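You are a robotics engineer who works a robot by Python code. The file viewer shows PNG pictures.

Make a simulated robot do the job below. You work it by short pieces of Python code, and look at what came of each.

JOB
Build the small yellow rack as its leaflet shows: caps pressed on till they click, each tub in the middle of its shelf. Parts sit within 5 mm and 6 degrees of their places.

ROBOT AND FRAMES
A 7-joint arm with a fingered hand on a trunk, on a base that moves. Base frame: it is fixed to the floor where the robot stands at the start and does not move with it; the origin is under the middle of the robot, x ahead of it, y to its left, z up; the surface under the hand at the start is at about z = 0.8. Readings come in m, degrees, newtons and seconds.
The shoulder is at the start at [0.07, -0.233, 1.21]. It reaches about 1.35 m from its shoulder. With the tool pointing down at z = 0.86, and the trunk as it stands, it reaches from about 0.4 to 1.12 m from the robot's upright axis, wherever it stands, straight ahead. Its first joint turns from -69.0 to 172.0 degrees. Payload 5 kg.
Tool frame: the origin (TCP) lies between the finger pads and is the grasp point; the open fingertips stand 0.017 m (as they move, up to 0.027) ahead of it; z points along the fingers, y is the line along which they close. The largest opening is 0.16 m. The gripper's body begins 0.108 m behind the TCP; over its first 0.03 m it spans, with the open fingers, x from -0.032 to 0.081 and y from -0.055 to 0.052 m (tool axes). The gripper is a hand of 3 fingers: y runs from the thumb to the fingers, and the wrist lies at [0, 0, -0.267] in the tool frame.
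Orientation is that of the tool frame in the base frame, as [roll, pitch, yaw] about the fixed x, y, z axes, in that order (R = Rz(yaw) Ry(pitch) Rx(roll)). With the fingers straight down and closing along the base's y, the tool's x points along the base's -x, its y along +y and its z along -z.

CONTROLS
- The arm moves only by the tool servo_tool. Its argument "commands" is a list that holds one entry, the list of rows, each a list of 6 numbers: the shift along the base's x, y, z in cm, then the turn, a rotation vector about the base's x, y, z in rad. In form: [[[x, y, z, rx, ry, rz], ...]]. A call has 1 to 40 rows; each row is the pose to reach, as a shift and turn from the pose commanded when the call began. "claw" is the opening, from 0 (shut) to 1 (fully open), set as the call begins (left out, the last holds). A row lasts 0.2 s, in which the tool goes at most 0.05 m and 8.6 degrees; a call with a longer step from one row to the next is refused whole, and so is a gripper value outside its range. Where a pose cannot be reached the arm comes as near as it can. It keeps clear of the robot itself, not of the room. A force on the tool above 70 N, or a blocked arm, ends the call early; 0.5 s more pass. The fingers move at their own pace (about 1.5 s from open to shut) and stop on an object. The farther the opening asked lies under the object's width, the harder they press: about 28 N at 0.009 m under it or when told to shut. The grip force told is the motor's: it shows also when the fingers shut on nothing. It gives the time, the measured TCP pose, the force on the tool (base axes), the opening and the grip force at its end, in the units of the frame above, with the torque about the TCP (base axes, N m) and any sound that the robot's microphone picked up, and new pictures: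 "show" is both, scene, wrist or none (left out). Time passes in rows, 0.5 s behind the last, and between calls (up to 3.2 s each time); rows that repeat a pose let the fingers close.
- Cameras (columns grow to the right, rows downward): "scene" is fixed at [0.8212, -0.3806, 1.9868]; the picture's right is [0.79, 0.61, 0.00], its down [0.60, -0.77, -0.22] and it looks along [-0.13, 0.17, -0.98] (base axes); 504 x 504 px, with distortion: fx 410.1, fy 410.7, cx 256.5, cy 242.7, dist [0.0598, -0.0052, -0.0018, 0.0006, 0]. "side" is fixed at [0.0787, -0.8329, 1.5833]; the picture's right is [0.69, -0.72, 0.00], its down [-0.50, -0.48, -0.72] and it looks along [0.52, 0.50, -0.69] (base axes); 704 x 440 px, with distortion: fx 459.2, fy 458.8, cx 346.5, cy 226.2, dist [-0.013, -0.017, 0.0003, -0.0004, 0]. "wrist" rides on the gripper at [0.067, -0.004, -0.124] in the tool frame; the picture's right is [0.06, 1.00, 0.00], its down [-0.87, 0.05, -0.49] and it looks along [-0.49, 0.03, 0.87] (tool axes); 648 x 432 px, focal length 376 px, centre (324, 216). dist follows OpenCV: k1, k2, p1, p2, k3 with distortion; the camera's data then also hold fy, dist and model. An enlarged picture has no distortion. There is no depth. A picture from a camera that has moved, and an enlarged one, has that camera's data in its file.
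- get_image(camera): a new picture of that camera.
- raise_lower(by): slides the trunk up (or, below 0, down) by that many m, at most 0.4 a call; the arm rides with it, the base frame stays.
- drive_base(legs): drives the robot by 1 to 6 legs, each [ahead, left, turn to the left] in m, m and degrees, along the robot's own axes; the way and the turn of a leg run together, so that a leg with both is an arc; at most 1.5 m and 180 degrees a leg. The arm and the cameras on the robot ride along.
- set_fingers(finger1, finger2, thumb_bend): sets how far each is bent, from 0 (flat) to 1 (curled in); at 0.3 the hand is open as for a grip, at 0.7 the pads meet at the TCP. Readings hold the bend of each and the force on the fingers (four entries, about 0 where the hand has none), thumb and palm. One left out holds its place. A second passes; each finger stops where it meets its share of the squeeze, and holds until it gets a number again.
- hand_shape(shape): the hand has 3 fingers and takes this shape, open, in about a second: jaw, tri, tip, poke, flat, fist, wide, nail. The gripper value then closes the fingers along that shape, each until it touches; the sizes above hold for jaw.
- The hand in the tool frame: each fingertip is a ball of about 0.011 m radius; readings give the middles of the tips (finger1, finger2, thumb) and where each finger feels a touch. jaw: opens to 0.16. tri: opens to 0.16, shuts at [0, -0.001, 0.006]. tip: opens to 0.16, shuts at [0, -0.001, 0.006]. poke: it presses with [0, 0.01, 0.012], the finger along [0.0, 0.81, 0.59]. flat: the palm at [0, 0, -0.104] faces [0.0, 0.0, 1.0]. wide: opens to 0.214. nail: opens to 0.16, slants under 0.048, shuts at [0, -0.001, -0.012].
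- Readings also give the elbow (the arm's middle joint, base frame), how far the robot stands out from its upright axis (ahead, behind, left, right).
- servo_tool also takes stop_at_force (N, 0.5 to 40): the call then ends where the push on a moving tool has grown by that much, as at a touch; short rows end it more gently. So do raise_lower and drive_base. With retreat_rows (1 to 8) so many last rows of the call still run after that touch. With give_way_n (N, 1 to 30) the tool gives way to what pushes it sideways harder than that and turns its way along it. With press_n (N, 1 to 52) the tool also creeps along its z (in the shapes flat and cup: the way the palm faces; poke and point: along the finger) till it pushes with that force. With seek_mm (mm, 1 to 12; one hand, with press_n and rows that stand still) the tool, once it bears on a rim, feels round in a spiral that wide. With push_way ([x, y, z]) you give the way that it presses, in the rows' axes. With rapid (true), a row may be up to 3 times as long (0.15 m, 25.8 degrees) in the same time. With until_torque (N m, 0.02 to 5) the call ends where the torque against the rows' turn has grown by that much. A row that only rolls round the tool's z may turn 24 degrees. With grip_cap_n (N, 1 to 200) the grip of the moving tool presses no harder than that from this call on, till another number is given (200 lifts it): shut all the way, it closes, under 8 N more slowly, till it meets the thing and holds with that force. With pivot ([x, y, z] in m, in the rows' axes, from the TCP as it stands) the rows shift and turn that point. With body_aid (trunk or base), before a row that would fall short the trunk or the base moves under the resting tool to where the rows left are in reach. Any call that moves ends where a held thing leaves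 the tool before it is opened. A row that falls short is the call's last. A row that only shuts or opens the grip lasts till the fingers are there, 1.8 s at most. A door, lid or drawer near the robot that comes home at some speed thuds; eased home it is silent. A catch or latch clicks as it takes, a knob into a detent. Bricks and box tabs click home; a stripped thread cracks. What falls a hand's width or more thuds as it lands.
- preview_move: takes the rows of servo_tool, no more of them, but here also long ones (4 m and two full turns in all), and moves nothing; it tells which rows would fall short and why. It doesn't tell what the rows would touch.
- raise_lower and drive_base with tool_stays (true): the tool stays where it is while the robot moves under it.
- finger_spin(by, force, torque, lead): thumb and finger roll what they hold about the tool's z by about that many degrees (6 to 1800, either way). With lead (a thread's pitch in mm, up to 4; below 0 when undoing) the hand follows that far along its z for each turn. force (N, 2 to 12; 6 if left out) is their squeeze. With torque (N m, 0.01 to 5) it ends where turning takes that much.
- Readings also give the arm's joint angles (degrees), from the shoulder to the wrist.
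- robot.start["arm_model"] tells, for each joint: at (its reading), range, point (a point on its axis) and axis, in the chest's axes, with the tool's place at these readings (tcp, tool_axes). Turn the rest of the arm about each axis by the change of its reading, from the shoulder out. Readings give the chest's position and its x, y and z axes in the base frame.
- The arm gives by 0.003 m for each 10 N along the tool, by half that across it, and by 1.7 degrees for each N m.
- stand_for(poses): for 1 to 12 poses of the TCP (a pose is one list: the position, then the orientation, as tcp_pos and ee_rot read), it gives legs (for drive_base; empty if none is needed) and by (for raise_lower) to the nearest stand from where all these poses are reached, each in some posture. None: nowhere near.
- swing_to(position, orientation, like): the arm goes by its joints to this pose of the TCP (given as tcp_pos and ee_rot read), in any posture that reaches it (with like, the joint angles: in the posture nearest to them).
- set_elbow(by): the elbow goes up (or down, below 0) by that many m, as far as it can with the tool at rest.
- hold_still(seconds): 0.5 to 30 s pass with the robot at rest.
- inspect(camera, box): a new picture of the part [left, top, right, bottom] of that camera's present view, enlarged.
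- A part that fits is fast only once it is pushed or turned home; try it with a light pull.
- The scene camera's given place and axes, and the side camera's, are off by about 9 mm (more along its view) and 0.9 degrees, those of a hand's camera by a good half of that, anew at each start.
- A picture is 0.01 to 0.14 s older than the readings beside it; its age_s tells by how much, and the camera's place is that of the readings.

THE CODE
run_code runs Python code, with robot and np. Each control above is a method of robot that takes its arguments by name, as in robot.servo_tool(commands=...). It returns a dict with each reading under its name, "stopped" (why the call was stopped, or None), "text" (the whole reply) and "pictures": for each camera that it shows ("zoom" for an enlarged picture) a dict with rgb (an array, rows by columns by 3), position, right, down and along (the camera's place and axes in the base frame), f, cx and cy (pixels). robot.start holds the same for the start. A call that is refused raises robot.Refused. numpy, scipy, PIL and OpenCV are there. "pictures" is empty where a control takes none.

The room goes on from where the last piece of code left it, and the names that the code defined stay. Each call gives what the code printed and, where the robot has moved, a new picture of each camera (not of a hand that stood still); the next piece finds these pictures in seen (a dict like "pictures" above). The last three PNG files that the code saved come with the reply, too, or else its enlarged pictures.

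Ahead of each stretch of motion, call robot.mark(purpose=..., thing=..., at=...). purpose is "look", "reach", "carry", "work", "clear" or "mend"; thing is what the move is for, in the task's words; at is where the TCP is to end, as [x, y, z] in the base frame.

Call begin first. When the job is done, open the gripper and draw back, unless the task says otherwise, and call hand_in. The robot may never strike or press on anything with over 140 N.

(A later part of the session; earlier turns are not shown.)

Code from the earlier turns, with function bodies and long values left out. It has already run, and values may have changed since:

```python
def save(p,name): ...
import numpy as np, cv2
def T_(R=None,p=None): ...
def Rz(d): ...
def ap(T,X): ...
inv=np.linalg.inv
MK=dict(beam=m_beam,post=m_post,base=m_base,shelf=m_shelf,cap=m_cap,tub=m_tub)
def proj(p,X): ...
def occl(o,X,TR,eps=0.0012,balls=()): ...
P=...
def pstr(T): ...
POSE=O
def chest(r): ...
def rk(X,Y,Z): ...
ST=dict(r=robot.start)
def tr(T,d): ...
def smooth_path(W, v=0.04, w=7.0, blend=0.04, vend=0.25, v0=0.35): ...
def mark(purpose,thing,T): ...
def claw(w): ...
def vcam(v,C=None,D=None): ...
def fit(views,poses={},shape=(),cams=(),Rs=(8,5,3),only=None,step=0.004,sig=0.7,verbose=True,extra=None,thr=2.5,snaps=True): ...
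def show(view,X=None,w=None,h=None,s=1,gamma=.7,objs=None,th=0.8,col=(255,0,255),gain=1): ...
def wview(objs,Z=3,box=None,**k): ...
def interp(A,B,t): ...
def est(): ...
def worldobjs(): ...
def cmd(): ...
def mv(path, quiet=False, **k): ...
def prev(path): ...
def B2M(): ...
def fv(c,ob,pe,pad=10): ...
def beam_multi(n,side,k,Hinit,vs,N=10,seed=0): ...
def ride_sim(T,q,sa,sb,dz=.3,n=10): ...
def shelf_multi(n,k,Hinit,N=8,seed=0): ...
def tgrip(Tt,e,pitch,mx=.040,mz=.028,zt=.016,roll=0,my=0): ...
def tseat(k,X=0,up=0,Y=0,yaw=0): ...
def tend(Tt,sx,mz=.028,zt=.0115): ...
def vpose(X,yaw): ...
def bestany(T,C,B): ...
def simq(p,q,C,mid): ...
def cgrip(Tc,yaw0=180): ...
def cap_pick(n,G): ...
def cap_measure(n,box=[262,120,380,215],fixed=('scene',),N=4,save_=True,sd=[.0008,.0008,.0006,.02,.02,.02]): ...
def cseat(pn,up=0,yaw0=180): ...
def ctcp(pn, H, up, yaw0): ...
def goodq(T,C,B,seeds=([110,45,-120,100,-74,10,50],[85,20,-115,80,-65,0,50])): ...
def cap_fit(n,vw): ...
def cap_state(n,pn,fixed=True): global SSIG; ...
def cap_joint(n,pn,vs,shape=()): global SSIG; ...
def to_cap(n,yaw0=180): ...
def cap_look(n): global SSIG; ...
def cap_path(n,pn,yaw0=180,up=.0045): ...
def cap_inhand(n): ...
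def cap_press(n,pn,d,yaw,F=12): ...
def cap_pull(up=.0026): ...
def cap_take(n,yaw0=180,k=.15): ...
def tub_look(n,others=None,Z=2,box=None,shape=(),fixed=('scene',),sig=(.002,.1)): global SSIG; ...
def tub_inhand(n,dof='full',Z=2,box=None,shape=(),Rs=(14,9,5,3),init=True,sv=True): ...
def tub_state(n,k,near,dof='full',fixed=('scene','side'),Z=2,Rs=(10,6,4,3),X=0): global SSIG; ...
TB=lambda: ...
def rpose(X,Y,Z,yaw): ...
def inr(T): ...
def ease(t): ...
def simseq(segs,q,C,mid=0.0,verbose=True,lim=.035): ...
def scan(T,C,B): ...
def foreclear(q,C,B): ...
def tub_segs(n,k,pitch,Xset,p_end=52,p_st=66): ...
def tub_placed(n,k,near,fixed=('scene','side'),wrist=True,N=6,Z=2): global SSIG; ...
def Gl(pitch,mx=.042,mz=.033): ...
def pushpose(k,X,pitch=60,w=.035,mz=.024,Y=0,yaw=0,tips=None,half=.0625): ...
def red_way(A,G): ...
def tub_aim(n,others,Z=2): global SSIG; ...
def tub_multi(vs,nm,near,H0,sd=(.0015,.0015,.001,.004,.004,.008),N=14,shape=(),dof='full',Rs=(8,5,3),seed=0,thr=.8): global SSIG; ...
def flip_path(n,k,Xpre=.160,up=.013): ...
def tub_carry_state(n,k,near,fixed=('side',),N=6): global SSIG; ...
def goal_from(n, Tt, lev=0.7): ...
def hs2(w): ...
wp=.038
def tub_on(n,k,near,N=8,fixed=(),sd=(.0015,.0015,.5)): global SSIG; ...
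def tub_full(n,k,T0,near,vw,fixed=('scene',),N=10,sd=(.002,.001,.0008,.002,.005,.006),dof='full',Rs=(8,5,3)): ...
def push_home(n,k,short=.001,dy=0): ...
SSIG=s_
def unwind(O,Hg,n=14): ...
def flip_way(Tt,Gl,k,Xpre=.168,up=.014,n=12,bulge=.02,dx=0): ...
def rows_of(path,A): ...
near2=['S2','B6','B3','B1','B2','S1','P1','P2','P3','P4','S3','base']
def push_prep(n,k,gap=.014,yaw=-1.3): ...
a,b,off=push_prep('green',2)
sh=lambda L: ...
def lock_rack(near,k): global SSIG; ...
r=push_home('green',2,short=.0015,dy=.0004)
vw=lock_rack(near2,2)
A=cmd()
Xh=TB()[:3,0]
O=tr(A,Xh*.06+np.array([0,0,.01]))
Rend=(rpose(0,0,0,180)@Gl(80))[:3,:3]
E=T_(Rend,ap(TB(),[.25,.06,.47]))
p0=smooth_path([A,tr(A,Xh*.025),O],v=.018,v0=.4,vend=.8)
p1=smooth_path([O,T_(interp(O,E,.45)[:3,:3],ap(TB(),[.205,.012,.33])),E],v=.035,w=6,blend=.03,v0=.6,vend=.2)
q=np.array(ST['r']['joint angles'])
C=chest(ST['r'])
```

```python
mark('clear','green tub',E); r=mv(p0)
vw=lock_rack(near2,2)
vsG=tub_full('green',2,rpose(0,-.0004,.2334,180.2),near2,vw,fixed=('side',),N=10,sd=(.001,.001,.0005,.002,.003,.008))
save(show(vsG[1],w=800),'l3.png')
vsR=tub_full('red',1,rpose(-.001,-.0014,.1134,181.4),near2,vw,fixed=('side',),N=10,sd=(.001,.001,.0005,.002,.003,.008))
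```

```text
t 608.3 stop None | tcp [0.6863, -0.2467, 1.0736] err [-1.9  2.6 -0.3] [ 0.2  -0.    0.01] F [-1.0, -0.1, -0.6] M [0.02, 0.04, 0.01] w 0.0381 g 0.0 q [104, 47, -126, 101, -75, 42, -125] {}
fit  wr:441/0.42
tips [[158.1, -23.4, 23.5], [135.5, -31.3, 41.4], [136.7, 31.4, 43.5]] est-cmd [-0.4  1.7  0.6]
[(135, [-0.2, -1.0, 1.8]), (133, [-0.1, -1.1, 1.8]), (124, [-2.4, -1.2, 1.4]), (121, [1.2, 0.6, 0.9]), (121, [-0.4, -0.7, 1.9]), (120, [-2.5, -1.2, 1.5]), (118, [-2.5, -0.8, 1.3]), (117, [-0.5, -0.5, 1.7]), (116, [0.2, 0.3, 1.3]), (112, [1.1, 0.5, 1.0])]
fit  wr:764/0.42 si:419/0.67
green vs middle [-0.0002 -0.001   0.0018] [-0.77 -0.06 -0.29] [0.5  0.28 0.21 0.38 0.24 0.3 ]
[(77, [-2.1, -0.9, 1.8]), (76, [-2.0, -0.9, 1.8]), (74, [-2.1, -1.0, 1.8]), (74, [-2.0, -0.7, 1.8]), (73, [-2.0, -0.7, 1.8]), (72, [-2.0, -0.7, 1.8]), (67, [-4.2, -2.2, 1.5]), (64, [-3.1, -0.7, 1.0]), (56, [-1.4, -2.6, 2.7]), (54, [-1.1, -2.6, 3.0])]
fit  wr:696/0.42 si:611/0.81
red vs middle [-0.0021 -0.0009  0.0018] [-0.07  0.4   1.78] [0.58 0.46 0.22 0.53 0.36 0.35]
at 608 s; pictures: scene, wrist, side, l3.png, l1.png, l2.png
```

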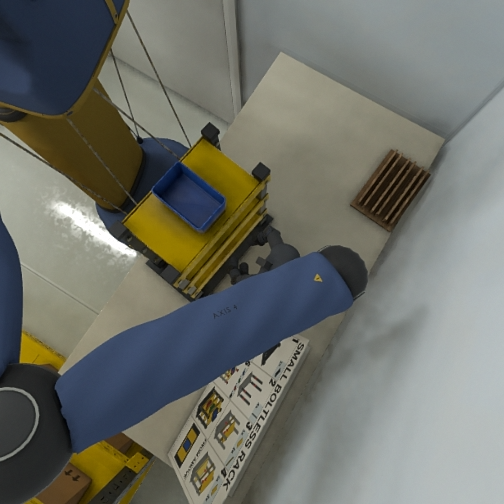

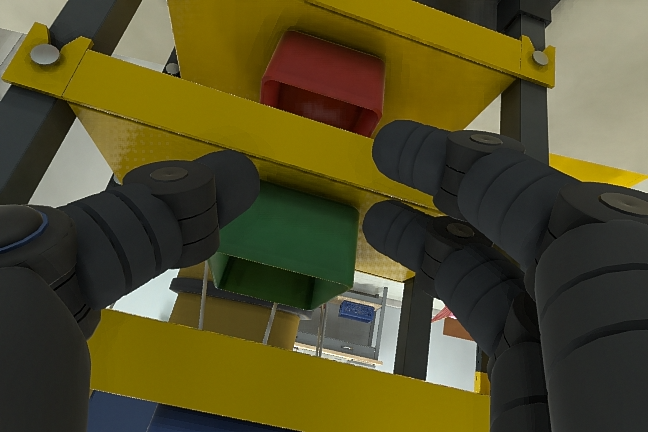

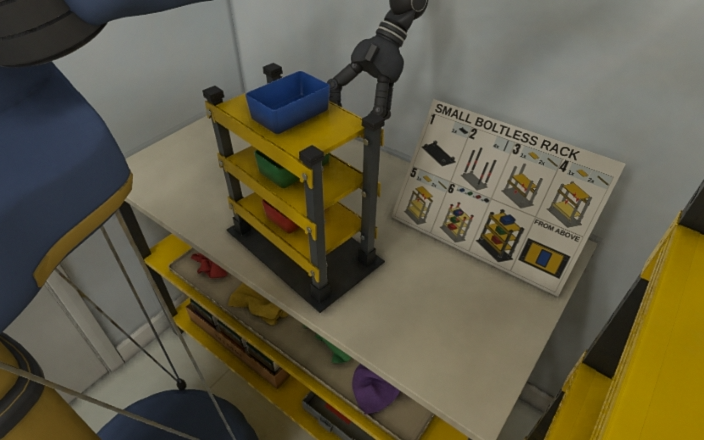

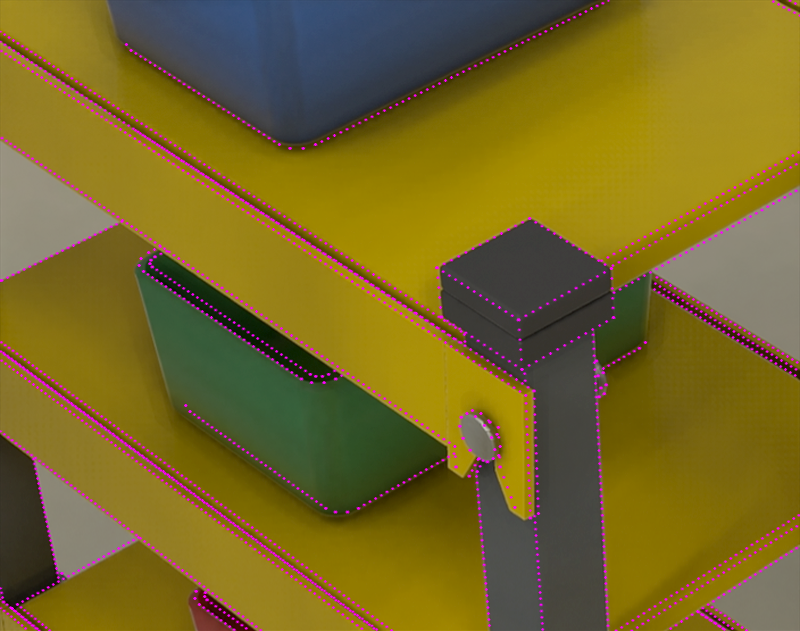

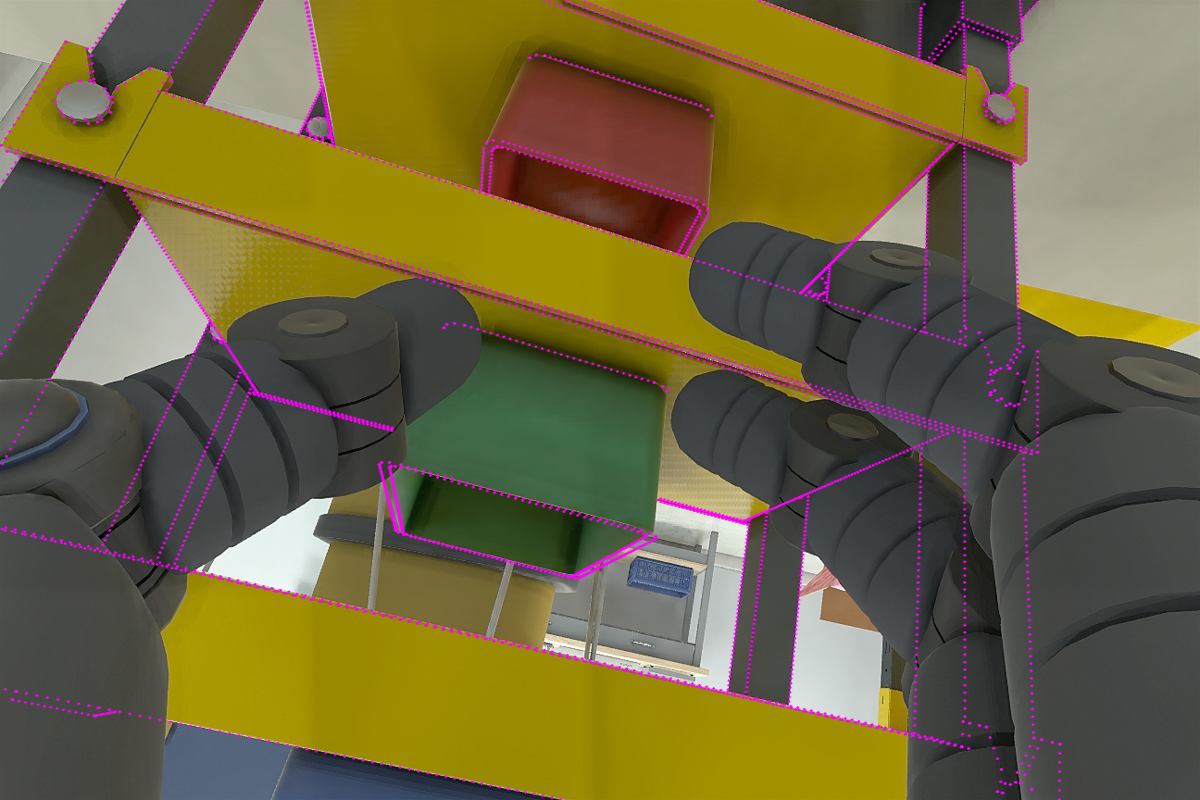

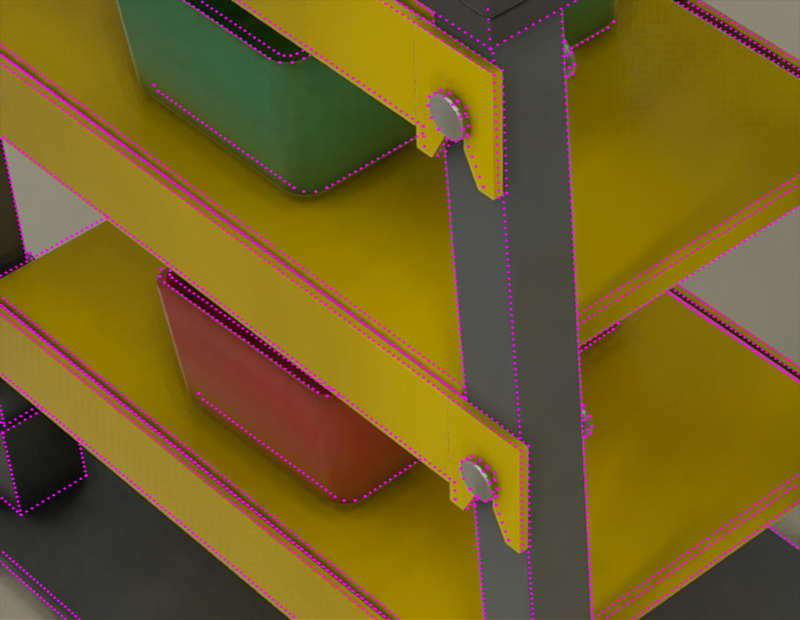

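```python
r=mv(p1,claw=1)
a=robot.inspect(camera='side',box=[385,140,630,300])['pictures']['zoom']['rgb']
b=robot.inspect(camera='side',box=[170,50,430,320])['pictures']['zoom']['rgb']
c=robot.inspect(camera='side',box=[465,200,585,290])['pictures']['zoom']['rgb']
g=lambda im:(255*(im/255.)**.7).astype(np.uint8)
save(cv2.resize(g(a),None,fx=2,fy=2,interpolation=cv2.INTER_CUBIC),'l1.png'); save(cv2.resize(g(b),None,fx=2.2,fy=2.2,interpolation=cv2.INTER_CUBIC),'l2.png'); save(cv2.resize(g(c),None,fx=2,fy=2,interpolation=cv2.INTER_CUBIC),'l3.png')
```

```text
t 610.6 stop None | tcp [0.7933, -0.1893, 1.2723] err [-0.8  1.7  1.9] [ 0.19 -0.11 -0.08] F [0.1, -0.6, 0.5] M [0.0, -0.05, 0.0] w 0.1601 g 0.0 q [126, 43, -126, 106, -75, 31, -101] {}
at 611 s; pictures: scene, wrist, side, l1.png, l2.png, l3.png
```

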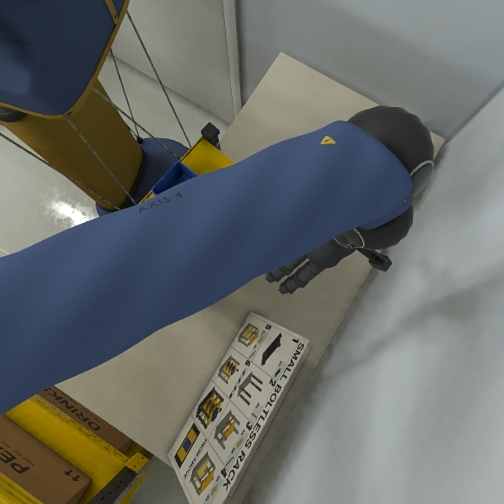

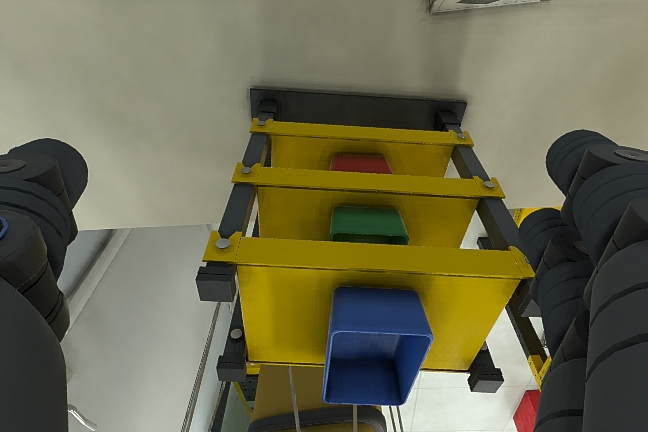

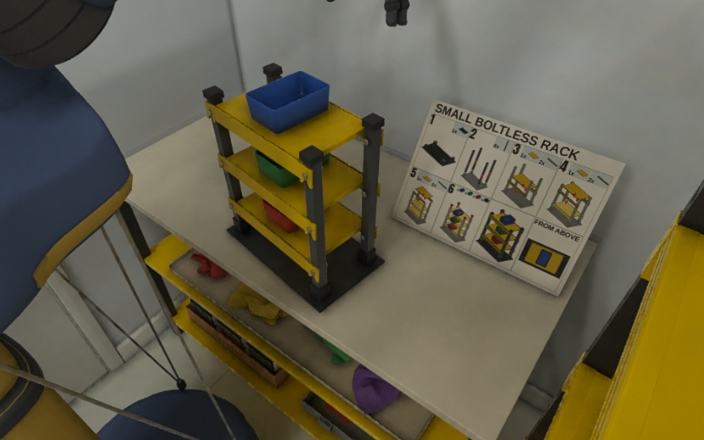

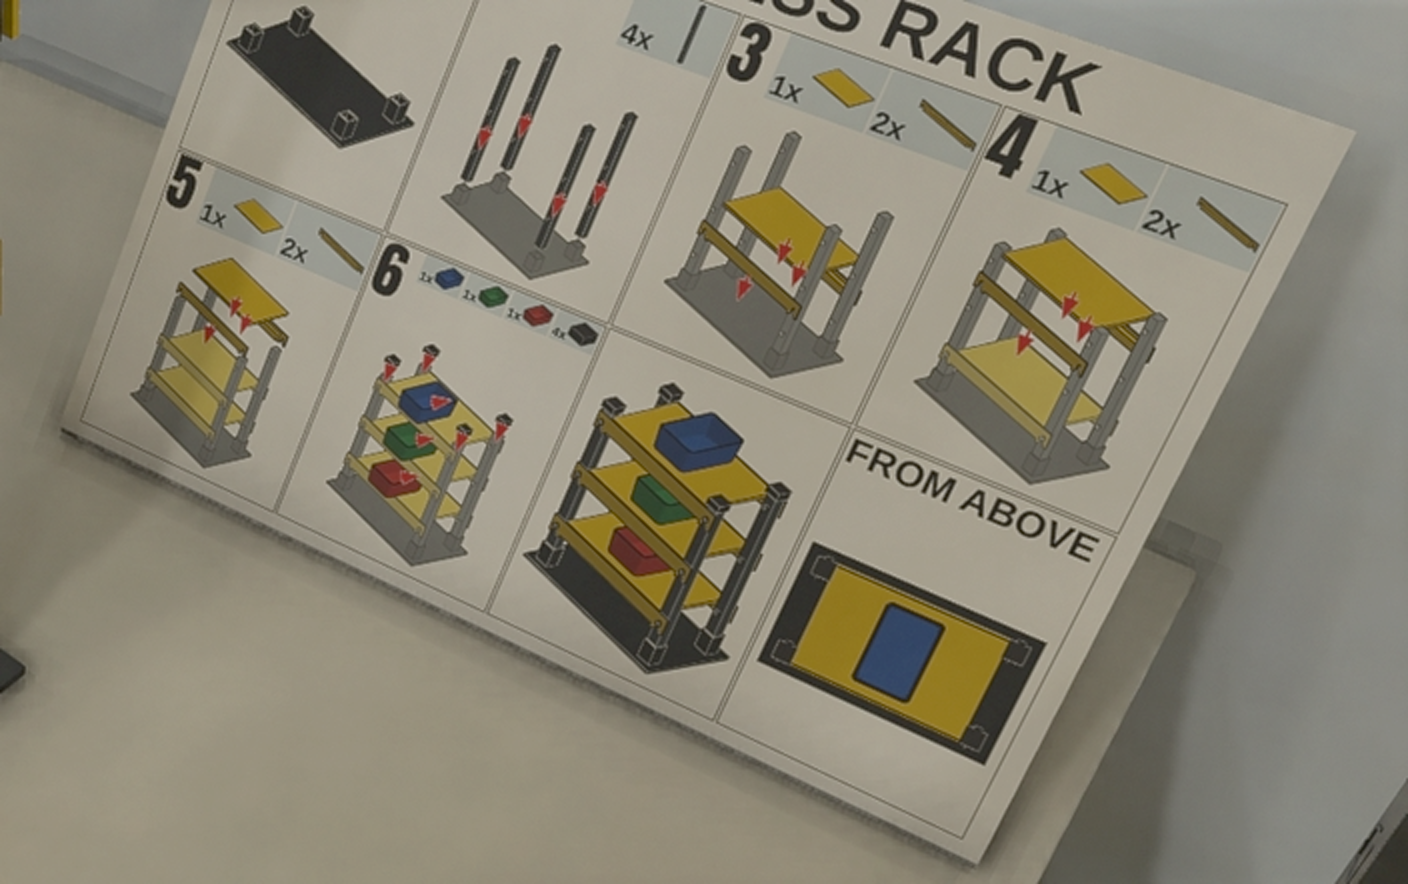

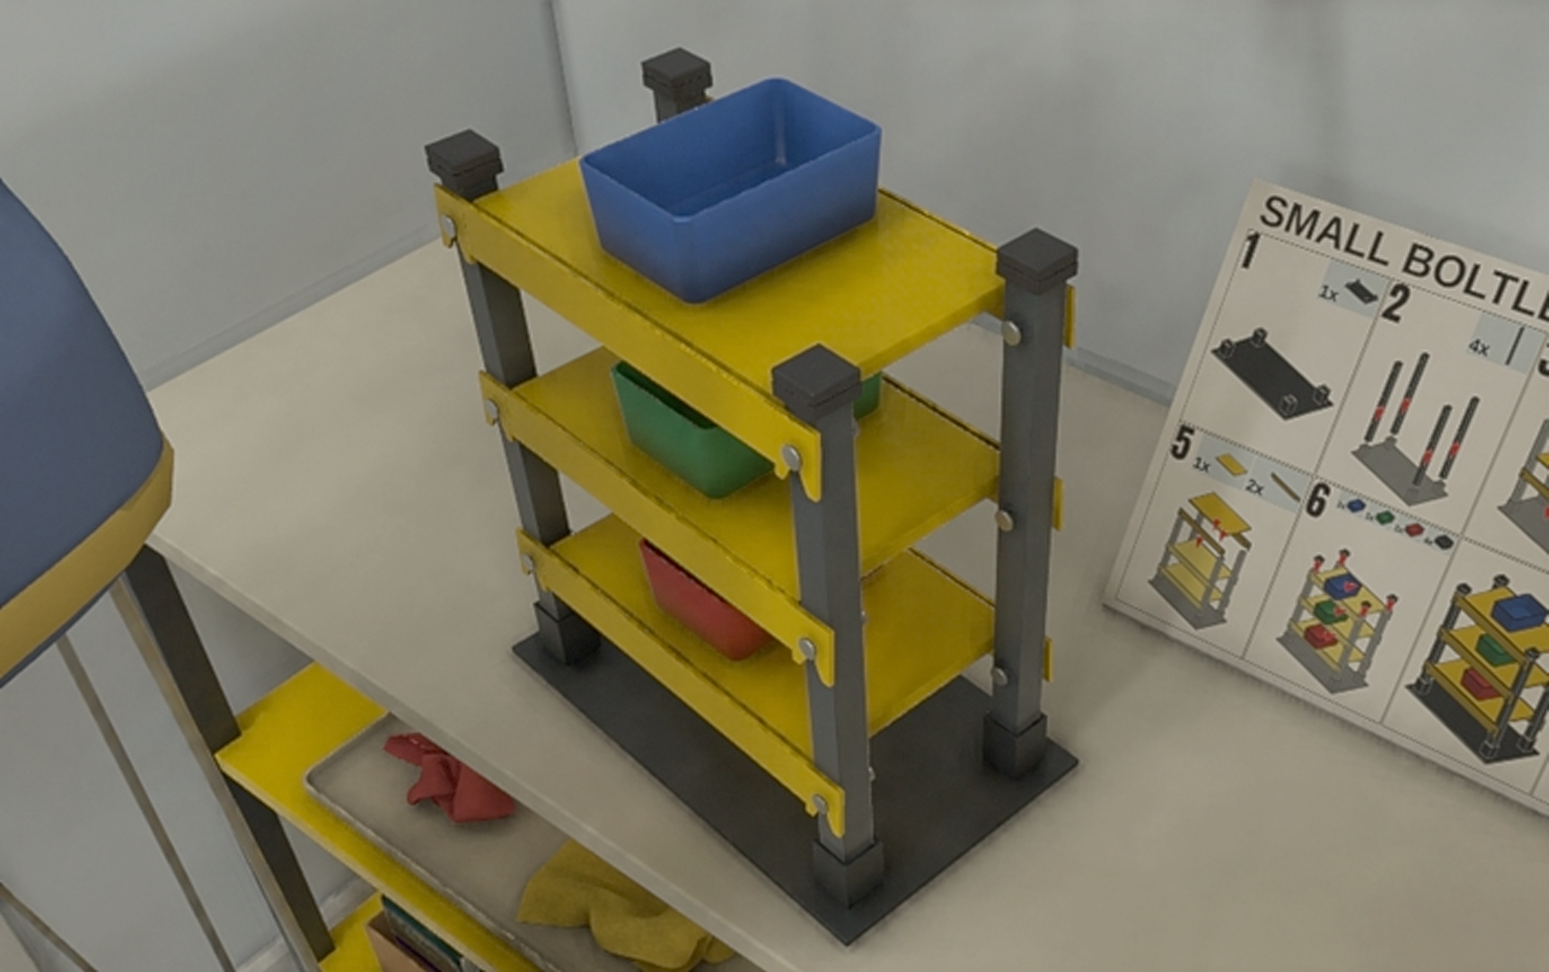

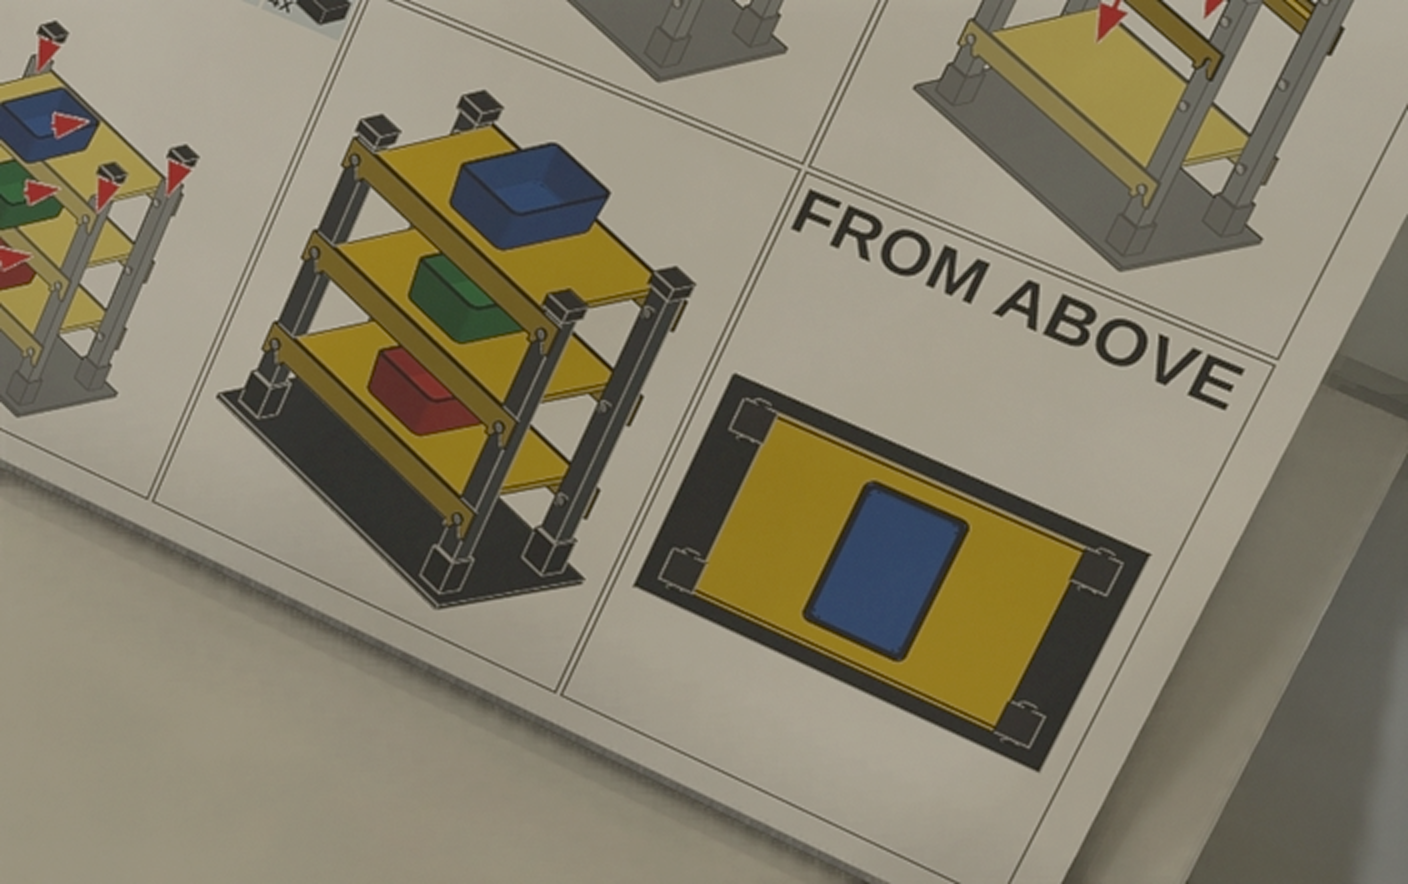

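```python
ob=worldobjs()
vw=wview(ob,Z=3,box=[180,70,560,420]); vw['balls']=[(c,r_-.002) for c,r_ in vw['balls']]
rackparts=['base','P1','P2','P3','P4','B2','B3','B6','S1','S2','S3','C1','C2','C3','C4']
s_=SSIG.copy(); SSIG=np.r_[[.004]*3,[np.radians(.3)]*3]; fit([vw],only=rackparts,Rs=(14,9,5,3),step=.003); SSIG=s_
pe=np.array([rk(x,y,z) for x in(-.1,.1) for y in(-.17,.17) for z in(0,.41)]); vsd=fv('side',ob,pe,6); V=[vw,vsd]
for n,k in(('red',1),('green',2),('blue',3)):
    rg=np.random.default_rng(2); out=[]; y0=0 if n=='blue' else 180
    for i in range(12):
        d=rg.normal(size=3)*[.0015,.0012,.8]; POSE[n][1]=rpose(d[0]-.0005,d[1]-.0005,.1121+.12*(k-1)+.001,y0+d[2]+(1.4 if n=='red' else 0))
        f=fit(V,{n:'plane'},only=[n],Rs=(8,5,3),step=.002,snaps=False,verbose=False); e=np.concatenate(f['r']); out.append((int((np.abs(e)<1).sum()),POSE[n][1].copy()))
    out.sort(key=lambda a:-a[0]); POSE[n][1]=out[0][1]
    print(n,[(o[0],pstr(inv(tseat(k))@o[1]@T_(Rz(y0)))) for o in out[:3]])
for n in ['B1','B2','B3','B4','B5','B6','S1','S2','S3','C1','C2','C3','C4']:
    t0=POSE[n][1].copy(); f=fit(V,{n:'full'},only=[n],Rs=(4,3,2.5),verbose=False,step=.002,snaps=False)
    print(n,pstr(inr(POSE[n][1]))); POSE[n][1]=t0
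save(show(vw,w=1100),'l1.png'); save(show(vsd,w=1000),'l2.png')
```

```text
fit  wr:1318/0.43
red [(50, '[-0.0038 -0.0013  0.001 ] [0.  0.  1.5]'), (48, '[-0.0039  0.0009  0.001 ] [0.   0.   1.56]'), (44, '[-0.0009 -0.      0.001 ] [0.   0.   1.62]')]
green [(51, '[-0.0021  0.0008  0.001 ] [0.   0.   0.21]'), (50, '[-0.0024  0.0001  0.001 ] [0.   0.   0.84]'), (47, '[-0.0026 -0.0004  0.001 ] [0.  0.  0.5]')]
blue [(227, '[-0.0007 -0.0011  0.001 ] [0.   0.   0.16]'), (218, '[-0.0006 -0.001   0.001 ] [0.   0.   0.25]'), (217, '[-0.0006 -0.001   0.001 ] [0.   0.   0.23]')]
B1 [-0.0883 -0.006   0.2387] [ -3.89  -0.5  -90.42]
B2 [ 0.0838 -0.      0.1125] [-3.9  -0.07 89.97]
B3 [0.0842 0.0005 0.3524] [-4.03 -0.04 89.99]
B4 [-0.0843  0.0003  0.3526] [ -4.39   0.03 -90.05]
B5 [-0.0884 -0.0061  0.1204] [ -3.99  -0.73 -90.47]
B6 [ 0.084  -0.0001  0.2324] [-3.92 -0.05 89.97]
S1 [ 0.0008 -0.0005  0.1016] [ 0.2  -0.81 -0.07]
S2 [-0.0002  0.0008  0.2217] [ 0.09 -0.57 -0.15]
S3 [ 0.0002 -0.0002  0.3423] [-0.1  -0.32 -0.01]
C1 [-0.0706  0.1403  0.3602] [ -1.21   0.4  178.74]
C2 [-0.0709 -0.1399  0.3603] [ -0.25   1.02 179.09]
C3 [ 0.0703 -0.1401  0.3603] [  0.03   0.91 179.54]
C4 [0.0704 0.14   0.3602] [  -1.15    0.22 -179.94]
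at 611 s; pictures: l1.png, l2.png
```

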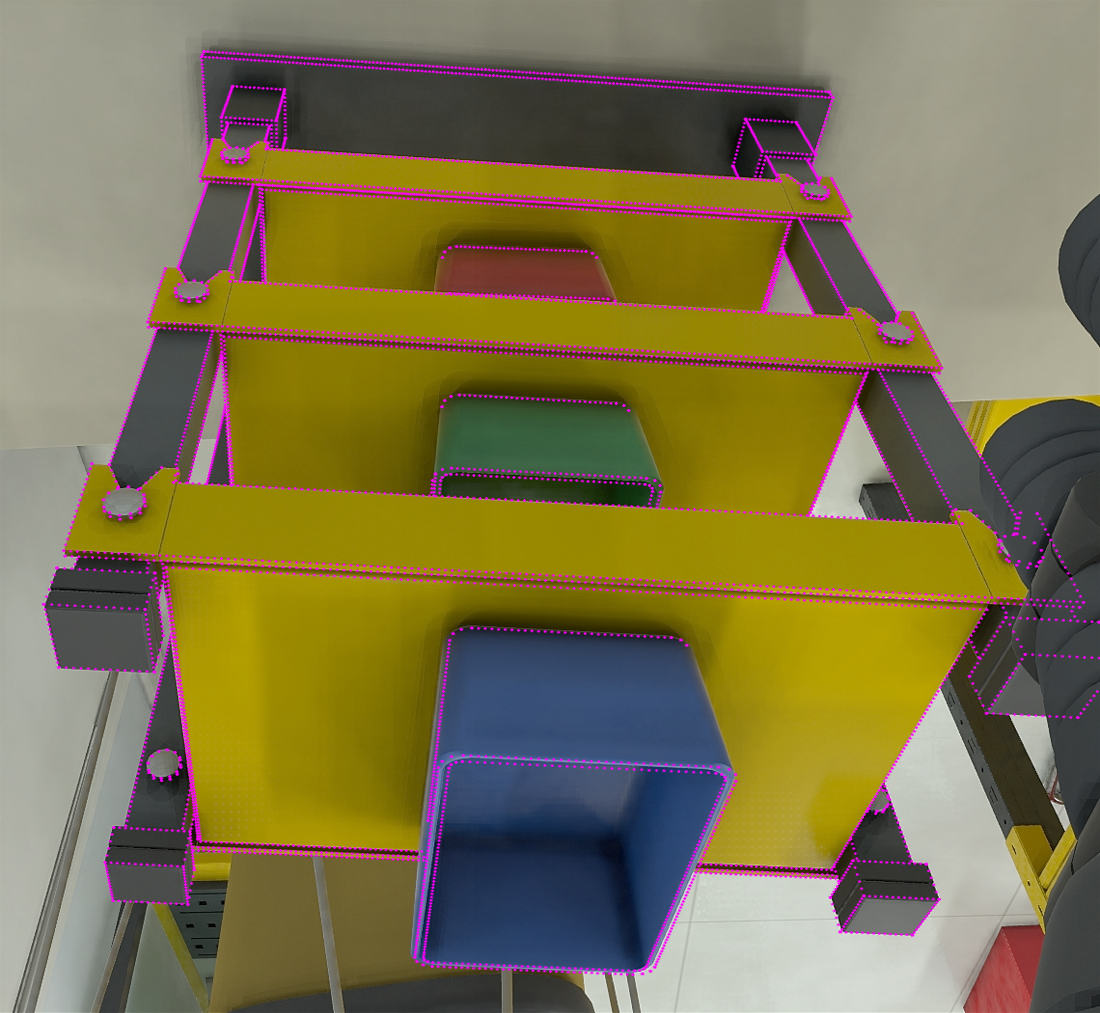

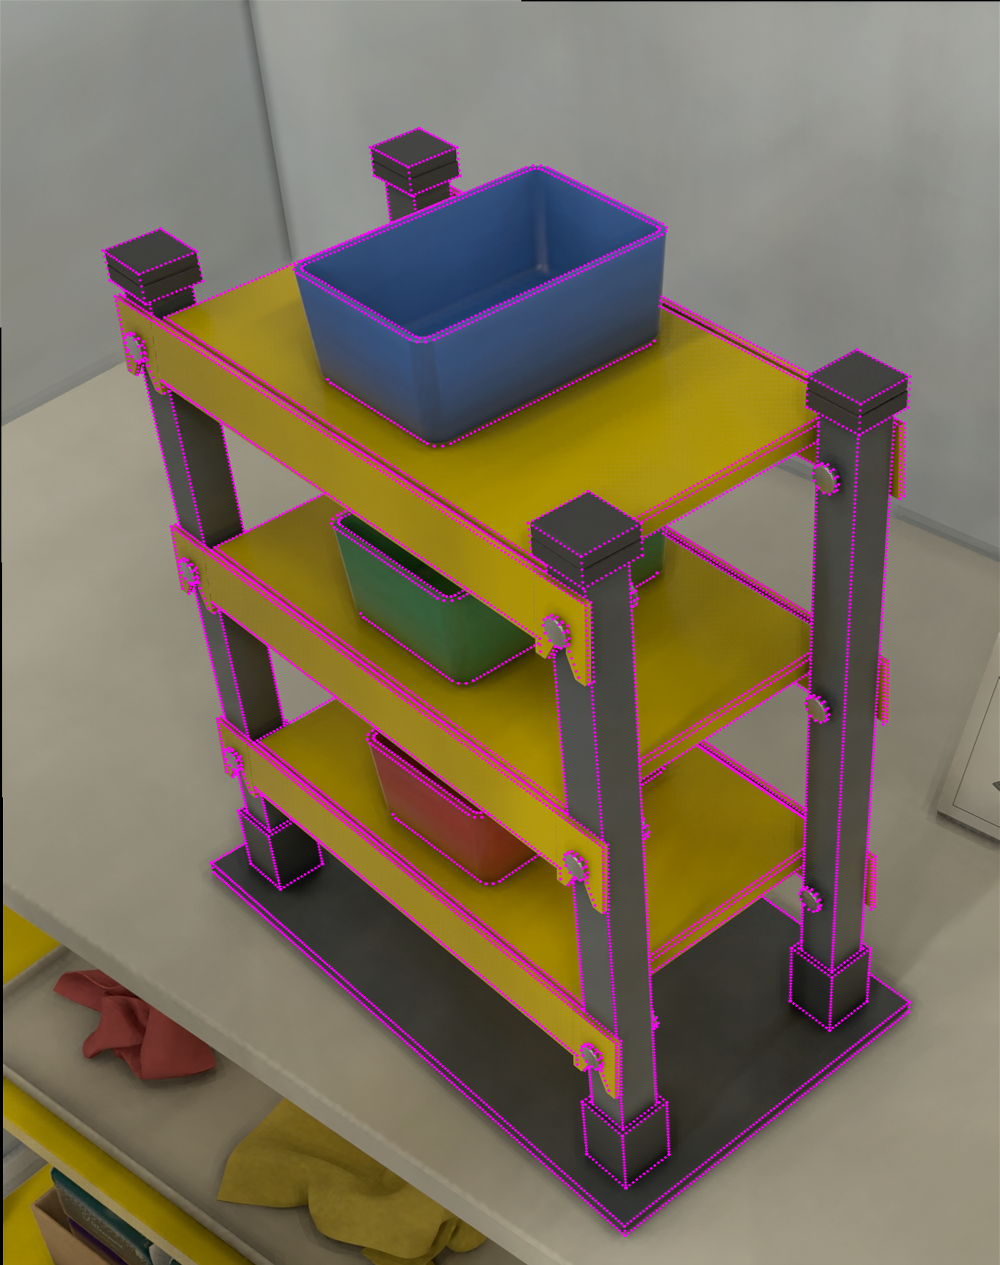

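```python
from scipy.spatial import ConvexHull
from scipy.optimize import least_squares
from scipy.ndimage import map_coordinates, gaussian_filter
def tub_pts(s):
    Lt,Wt,Lb,Wb,Hh,rc,rf=s; out=[]
    rings=[(rf*(1-np.cos(a)),rf*(1-np.sin(a))) for a in np.linspace(0,np.pi/2,6)]+[(Hh-.001,0),(Hh-.0003,.0003),(Hh,.001)]
    for z,ins in rings:
        t=z/Hh; a=(Lb+(Lt-Lb)*t)/2-ins; b=(Wb+(Wt-Wb)*t)/2-ins; r_=max(rc-ins,.0005)
        for k,(sx,sy) in enumerate(((1,1),(-1,1),(-1,-1),(1,-1))):
            an=np.linspace(0,np.pi/2,7)+k*np.pi/2
            out.append(np.c_[sx*(a-r_)+r_*np.cos(an),sy*(b-r_)+r_*np.sin(an),np.full(7,z)])
    return np.concatenate(out)
ob=worldobjs(); views={}
boxes={'red':[310,135,415,190],'green':[312,192,425,258],'blue':[305,272,450,418]}
for n,k in(('red',1),('green',2),('blue',3)):
    v=wview(ob,Z=5,box=boxes[n]); T=tseat(k); pe=np.array([ap(T,[x,y,z]) for x in(-.07,.07) for y in(-.05,.05) for z in(0,.05)])
    views[n]=[v,fv('side',ob,pe,4)]
ms={k:MK[k](P) for k in MK}
TRI=np.concatenate([ap(POSE[n][1],ms[POSE[n][0]].V)[ms[POSE[n][0]].F] for n in ob if POSE[n][0]!='tub'])
def tpose(k,x,z0): return rpose(x[0],x[1],.1121+.12*(k-1)+z0,np.degrees(x[2]))
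def sil_points(v,T,s,R,n):
    c=vcam(v); X=ap(T,tub_pts(s)); u=proj(c,X); h=ConvexHull(u).vertices; im=gaussian_filter(v['pic']['rgb'].astype(float),(1,1,0)); out=[]
    for i,j in zip(h,np.roll(h,-1)):
        L=np.linalg.norm(u[j]-u[i]); m=int(L/6)+(1 if L>3 else 0)
        if not m: continue
        d=(u[j]-u[i])/L; nr=np.array([d[1],-d[0]])
        for t in (np.arange(m)+.5)/m:
            p=u[i]+(u[j]-u[i])*t; X3=X[i]+(X[j]-X[i])*t
            if not(R+3<p[0]<im.shape[1]-R-3 and R+3<p[1]<im.shape[0]-R-3): continue
            out.append((p,nr,X3))
    Xs=np.array([o[2] for o in out]); bad=np.zeros(len(Xs),bool)
    for dz in([0,0,.003],[0,0,-.0],[.002,.002,.001],[-.002,-.002,.001],[.002,-.002,.001],[-.002,.002,.001]): bad|=occl(c['position'],Xs+np.array(dz)+[0,0,.0012],TRI)
    pts=[]; ss=np.arange(-R,R+.01,.25)
    for (p,nr,_),b in zip(out,bad):
        if b: continue
        xy=p[None]+ss[:,None]*nr[None]-.5; pr=np.stack([map_coordinates(im[:,:,ch],[xy[:,1],xy[:,0]],order=1) for ch in range(3)],1)
        g=np.linalg.norm(np.gradient(pr,axis=0),axis=1); i=int(np.argmax(g))
        if 0<i<len(ss)-1 and g[i]>.35: pts.append(p+ss[i]*nr)
    return c,np.array(pts)
def hull_dist(c,T,s,pts):
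    h=ConvexHull(proj(c,ap(T,tub_pts(s)))); return (pts@h.equations[:,:2].T+h.equations[:,2]).max(1)
s0=np.array([.130,.085,.122,.078,.050,.008,.004]); sig=np.array([.001,.001,.003,.003,.001,.002,.002])
def solve(x0,verbose=True):
    x=np.r_[x0,s0,0.0]
    for R in(9,6,4,4):
        D={n:[sil_points(v,tpose(k,x[3*k-3:3*k],x[-1]),x[9:16],R,n) for v in views[n]] for n,k in(('red',1),('green',2),('blue',3))}
        def res(x):
            e=[hull_dist(c,tpose(k,x[3*k-3:3*k],x[-1]),x[9:16],p) for n,k in(('red',1),('green',2),('blue',3)) for c,p in D[n]]
            return np.r_[np.concatenate(e),(x[9:16]-s0)/sig*2,x[-1]/.0007*2]
        o=least_squares(res,x,loss='soft_l1',f_scale=.8,x_scale=.001,diff_step=None); x=o.x
    e=res(x)[:-8]
    if verbose: print({n:((x[3*k-3:3*k-1]*1000).round(1).tolist(),round(float(np.degrees(x[3*k-1])),1)) for n,k in(('red',1),('green',2),('blue',3))},(x[9:]*1000).round(1),len(e),round(float(np.median(np.abs(e))),2))
    return x,D
for x0 in([-.002,-.001,.027,0,0,0,0,0,0],[-.004,-.001,.027,-.002,0,0,-.001,0,0],[0,0,.02,.001,0,0,.001,0,0]):
    x,D=solve(np.array(x0,float))
ims=[]
for n,k in(('red',1),('green',2),('blue',3)):
    row=[]
    for v,(c,p) in zip(views[n],D[n]):
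        im=(255*(v['pic']['rgb']/255.)**.7).astype(np.uint8).copy(); u=proj(c,ap(tpose(k,x[3*k-3:3*k],x[-1]),tub_pts(x[9:16]))); h=ConvexHull(u).vertices
        cv2.polylines(im,[((u[h]-.5)*16).astype(np.int32)],True,(255,255,255),1,cv2.LINE_AA,4)
        for a,b in p: cv2.circle(im,(int((a-.5)*16),int((b-.5)*16)),20,(255,0,255),-1,cv2.LINE_AA,4)
        row.append(cv2.resize(im,(int(im.shape[1]*520/im.shape[0]),520),interpolation=cv2.INTER_CUBIC))
    save(np.hstack(row),'l%d.png'%k)
```

```text
{'red': ([-3.6, -0.9], 1.5), 'green': ([-2.0, -0.2], 0.4), 'blue': ([0.1, -0.2], -0.1)} [130.5  85.1 125.3  79.   49.4   9.    4.5   0.7] 936 0.44
{'red': ([-3.6, -0.9], 1.5), 'green': ([-2.0, -0.2], 0.3), 'blue': ([0.1, -0.2], -0.1)} [130.5  85.1 125.3  79.   49.4   9.    4.5   0.7] 939 0.39
{'red': ([-3.4, -0.9], 1.6), 'green': ([-1.8, -0.2], 0.3), 'blue': ([0.1, -0.2], -0.1)} [130.5  85.1 125.1  79.   49.9   8.8   5.5   0.2] 932 0.41
at 611 s; pictures: l1.png, l2.png, l3.png
```

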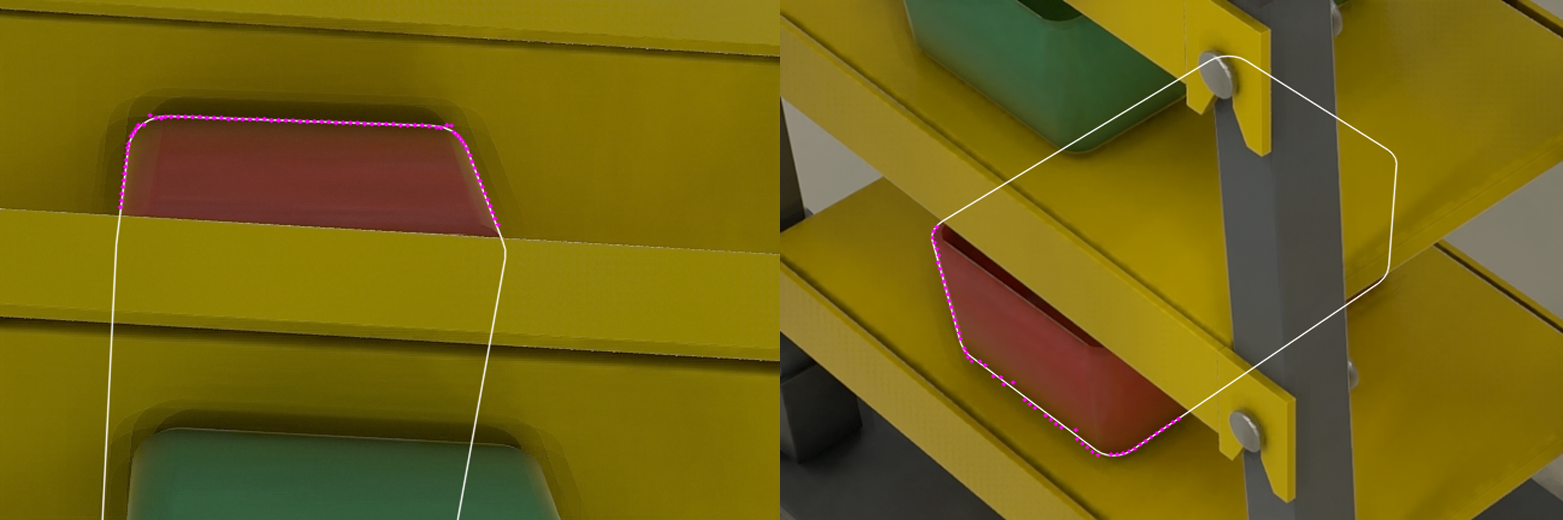

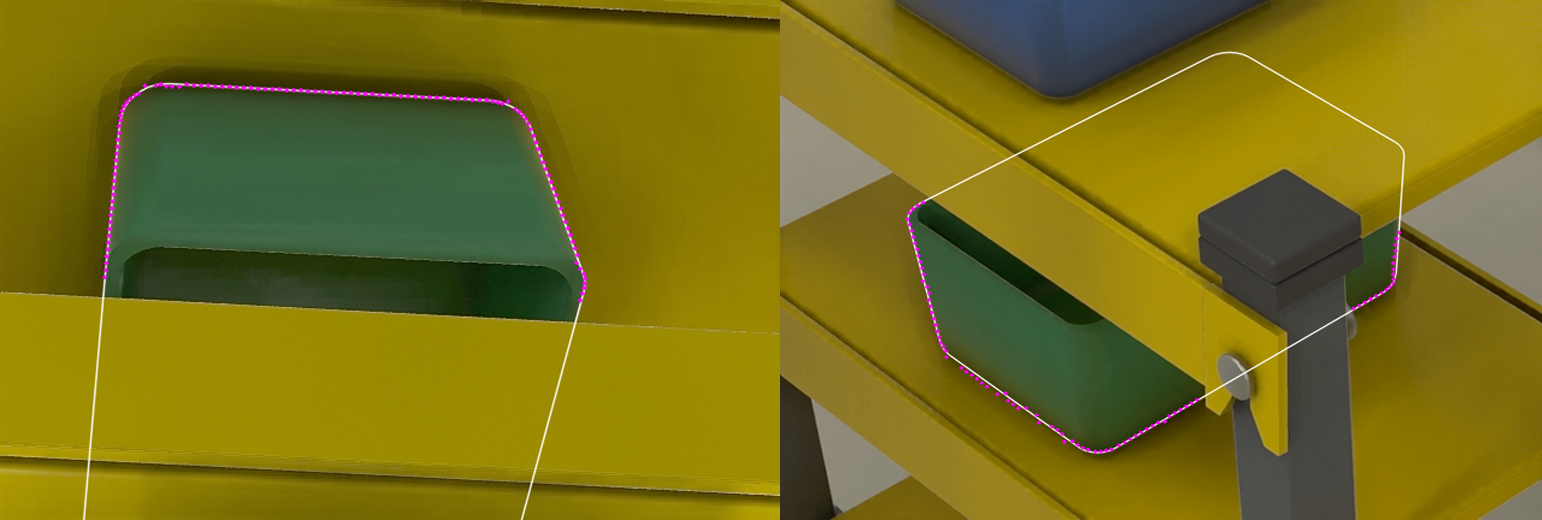

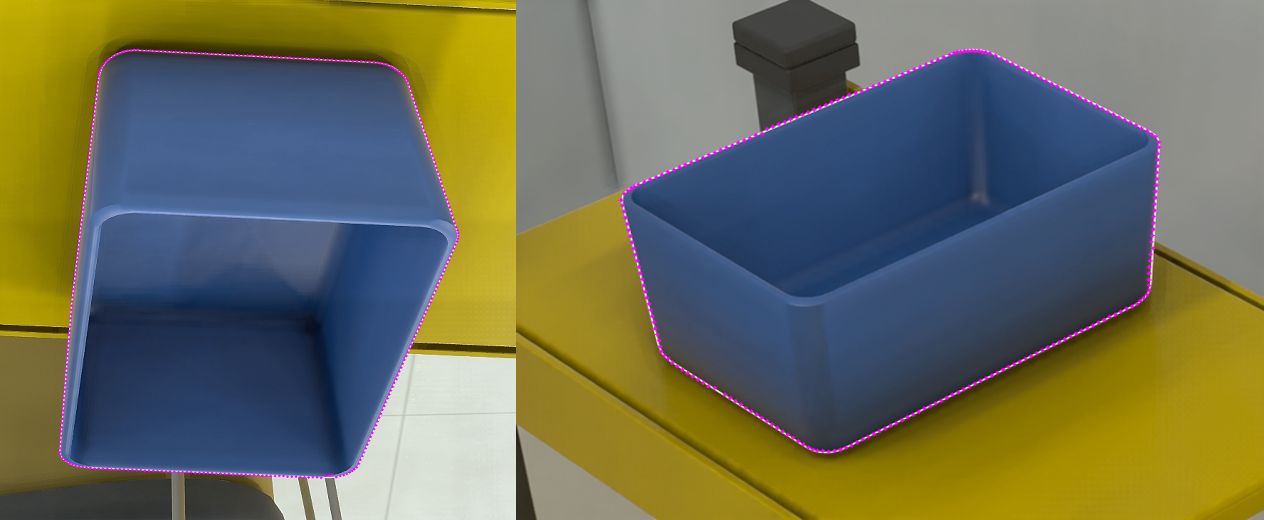

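```python
views['red']=views['red'][:2]+[vsR[0]]; views['green']=views['green'][:2]
def sil_points(v,T,s,R,n,_f=sil_points if '_sp0' not in globals() else _sp0):
    c,p=_f(v,T,s,R,n)
    if v is vsR[0] and len(p):   # keep clear of the fingers in that picture
        keep_=np.ones(len(p),bool)
        for cc,r_ in v['balls']:
            u=proj(c,np.array(cc)[None])[0]; rad=c['f']*r_/np.linalg.norm(np.array(cc)-c['position']); keep_&=np.linalg.norm(p-u,axis=1)>rad+6
        p=p[keep_]
    return c,p
_sp0=sil_points.__defaults__[0]
x,D=solve(np.array([-.003,-.001,.027,-.0015,0,0,0,0,0]))
for i,(c,p) in enumerate(D['red']):
    T=lambda y:tpose(1,y,x[-1]); o=least_squares(lambda y:np.r_[hull_dist(c,T(np.r_[y,x[2]]),x[9:16],p),(y-x[:2])/.01],x[:2],loss='soft_l1',f_scale=.8,x_scale=.001)
    print('view',i,len(p),'alone:',(o.x*1000).round(2))
# the shelves' edges, with their height and tilt held
for n in('S1','S2','S3'):
    t0=POSE[n][1].copy(); out=[]
    for dx in(-.001,0,.001):
        POSE[n][1]=tr(t0,TB()[:3,0]*dx); f=fit([vw,vsd,vsR[0]],{n:'plane'},only=[n],Rs=(4,3,2.5),verbose=False,step=.002,snaps=False); e=np.concatenate(f['r']); out.append((int((np.abs(e)<1).sum()),(inr(POSE[n][1])[:2,3]*1000).round(1).tolist()))
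    print(n,out); POSE[n][1]=t0
va=wview(ob,Z=6,box=[255,118,365,178]); save(show(va,w=1300,gamma=.55,th=.5),'l1.png')
pe=np.array([rk(-.09,y,.112) for y in(-.13,.02)]+[rk(-.05,y,.112) for y in(-.13,.02)]); vb=fv('side',ob,pe,4); save(show(vb,w=1200,gamma=.55,th=.5),'l2.png')
```

```text
{'red': ([-3.4, -0.8], 1.6), 'green': ([-1.9, -0.2], 0.4), 'blue': ([0.1, -0.2], -0.1)} [130.5  85.2 125.2  79.   49.9   8.9   5.4   0.2] 1009 0.43
view 0 77 alone: [-3.47 -0.9 ]
view 1 53 alone: [-3.65 -1.05]
view 2 76 alone: [-3.01 -0.79]
S1 [(260, [-0.3, -1.3]), (273, [-0.1, -1.2]), (189, [1.0, -1.2])]
S2 [(265, [-0.5, 0.1]), (266, [-0.5, 0.1]), (189, [1.5, -0.0])]
S3 [(190, [-0.1, -0.4]), (215, [-0.1, -0.4]), (215, [-0.1, -0.4])]
at 611 s; pictures: l1.png, l2.png
```

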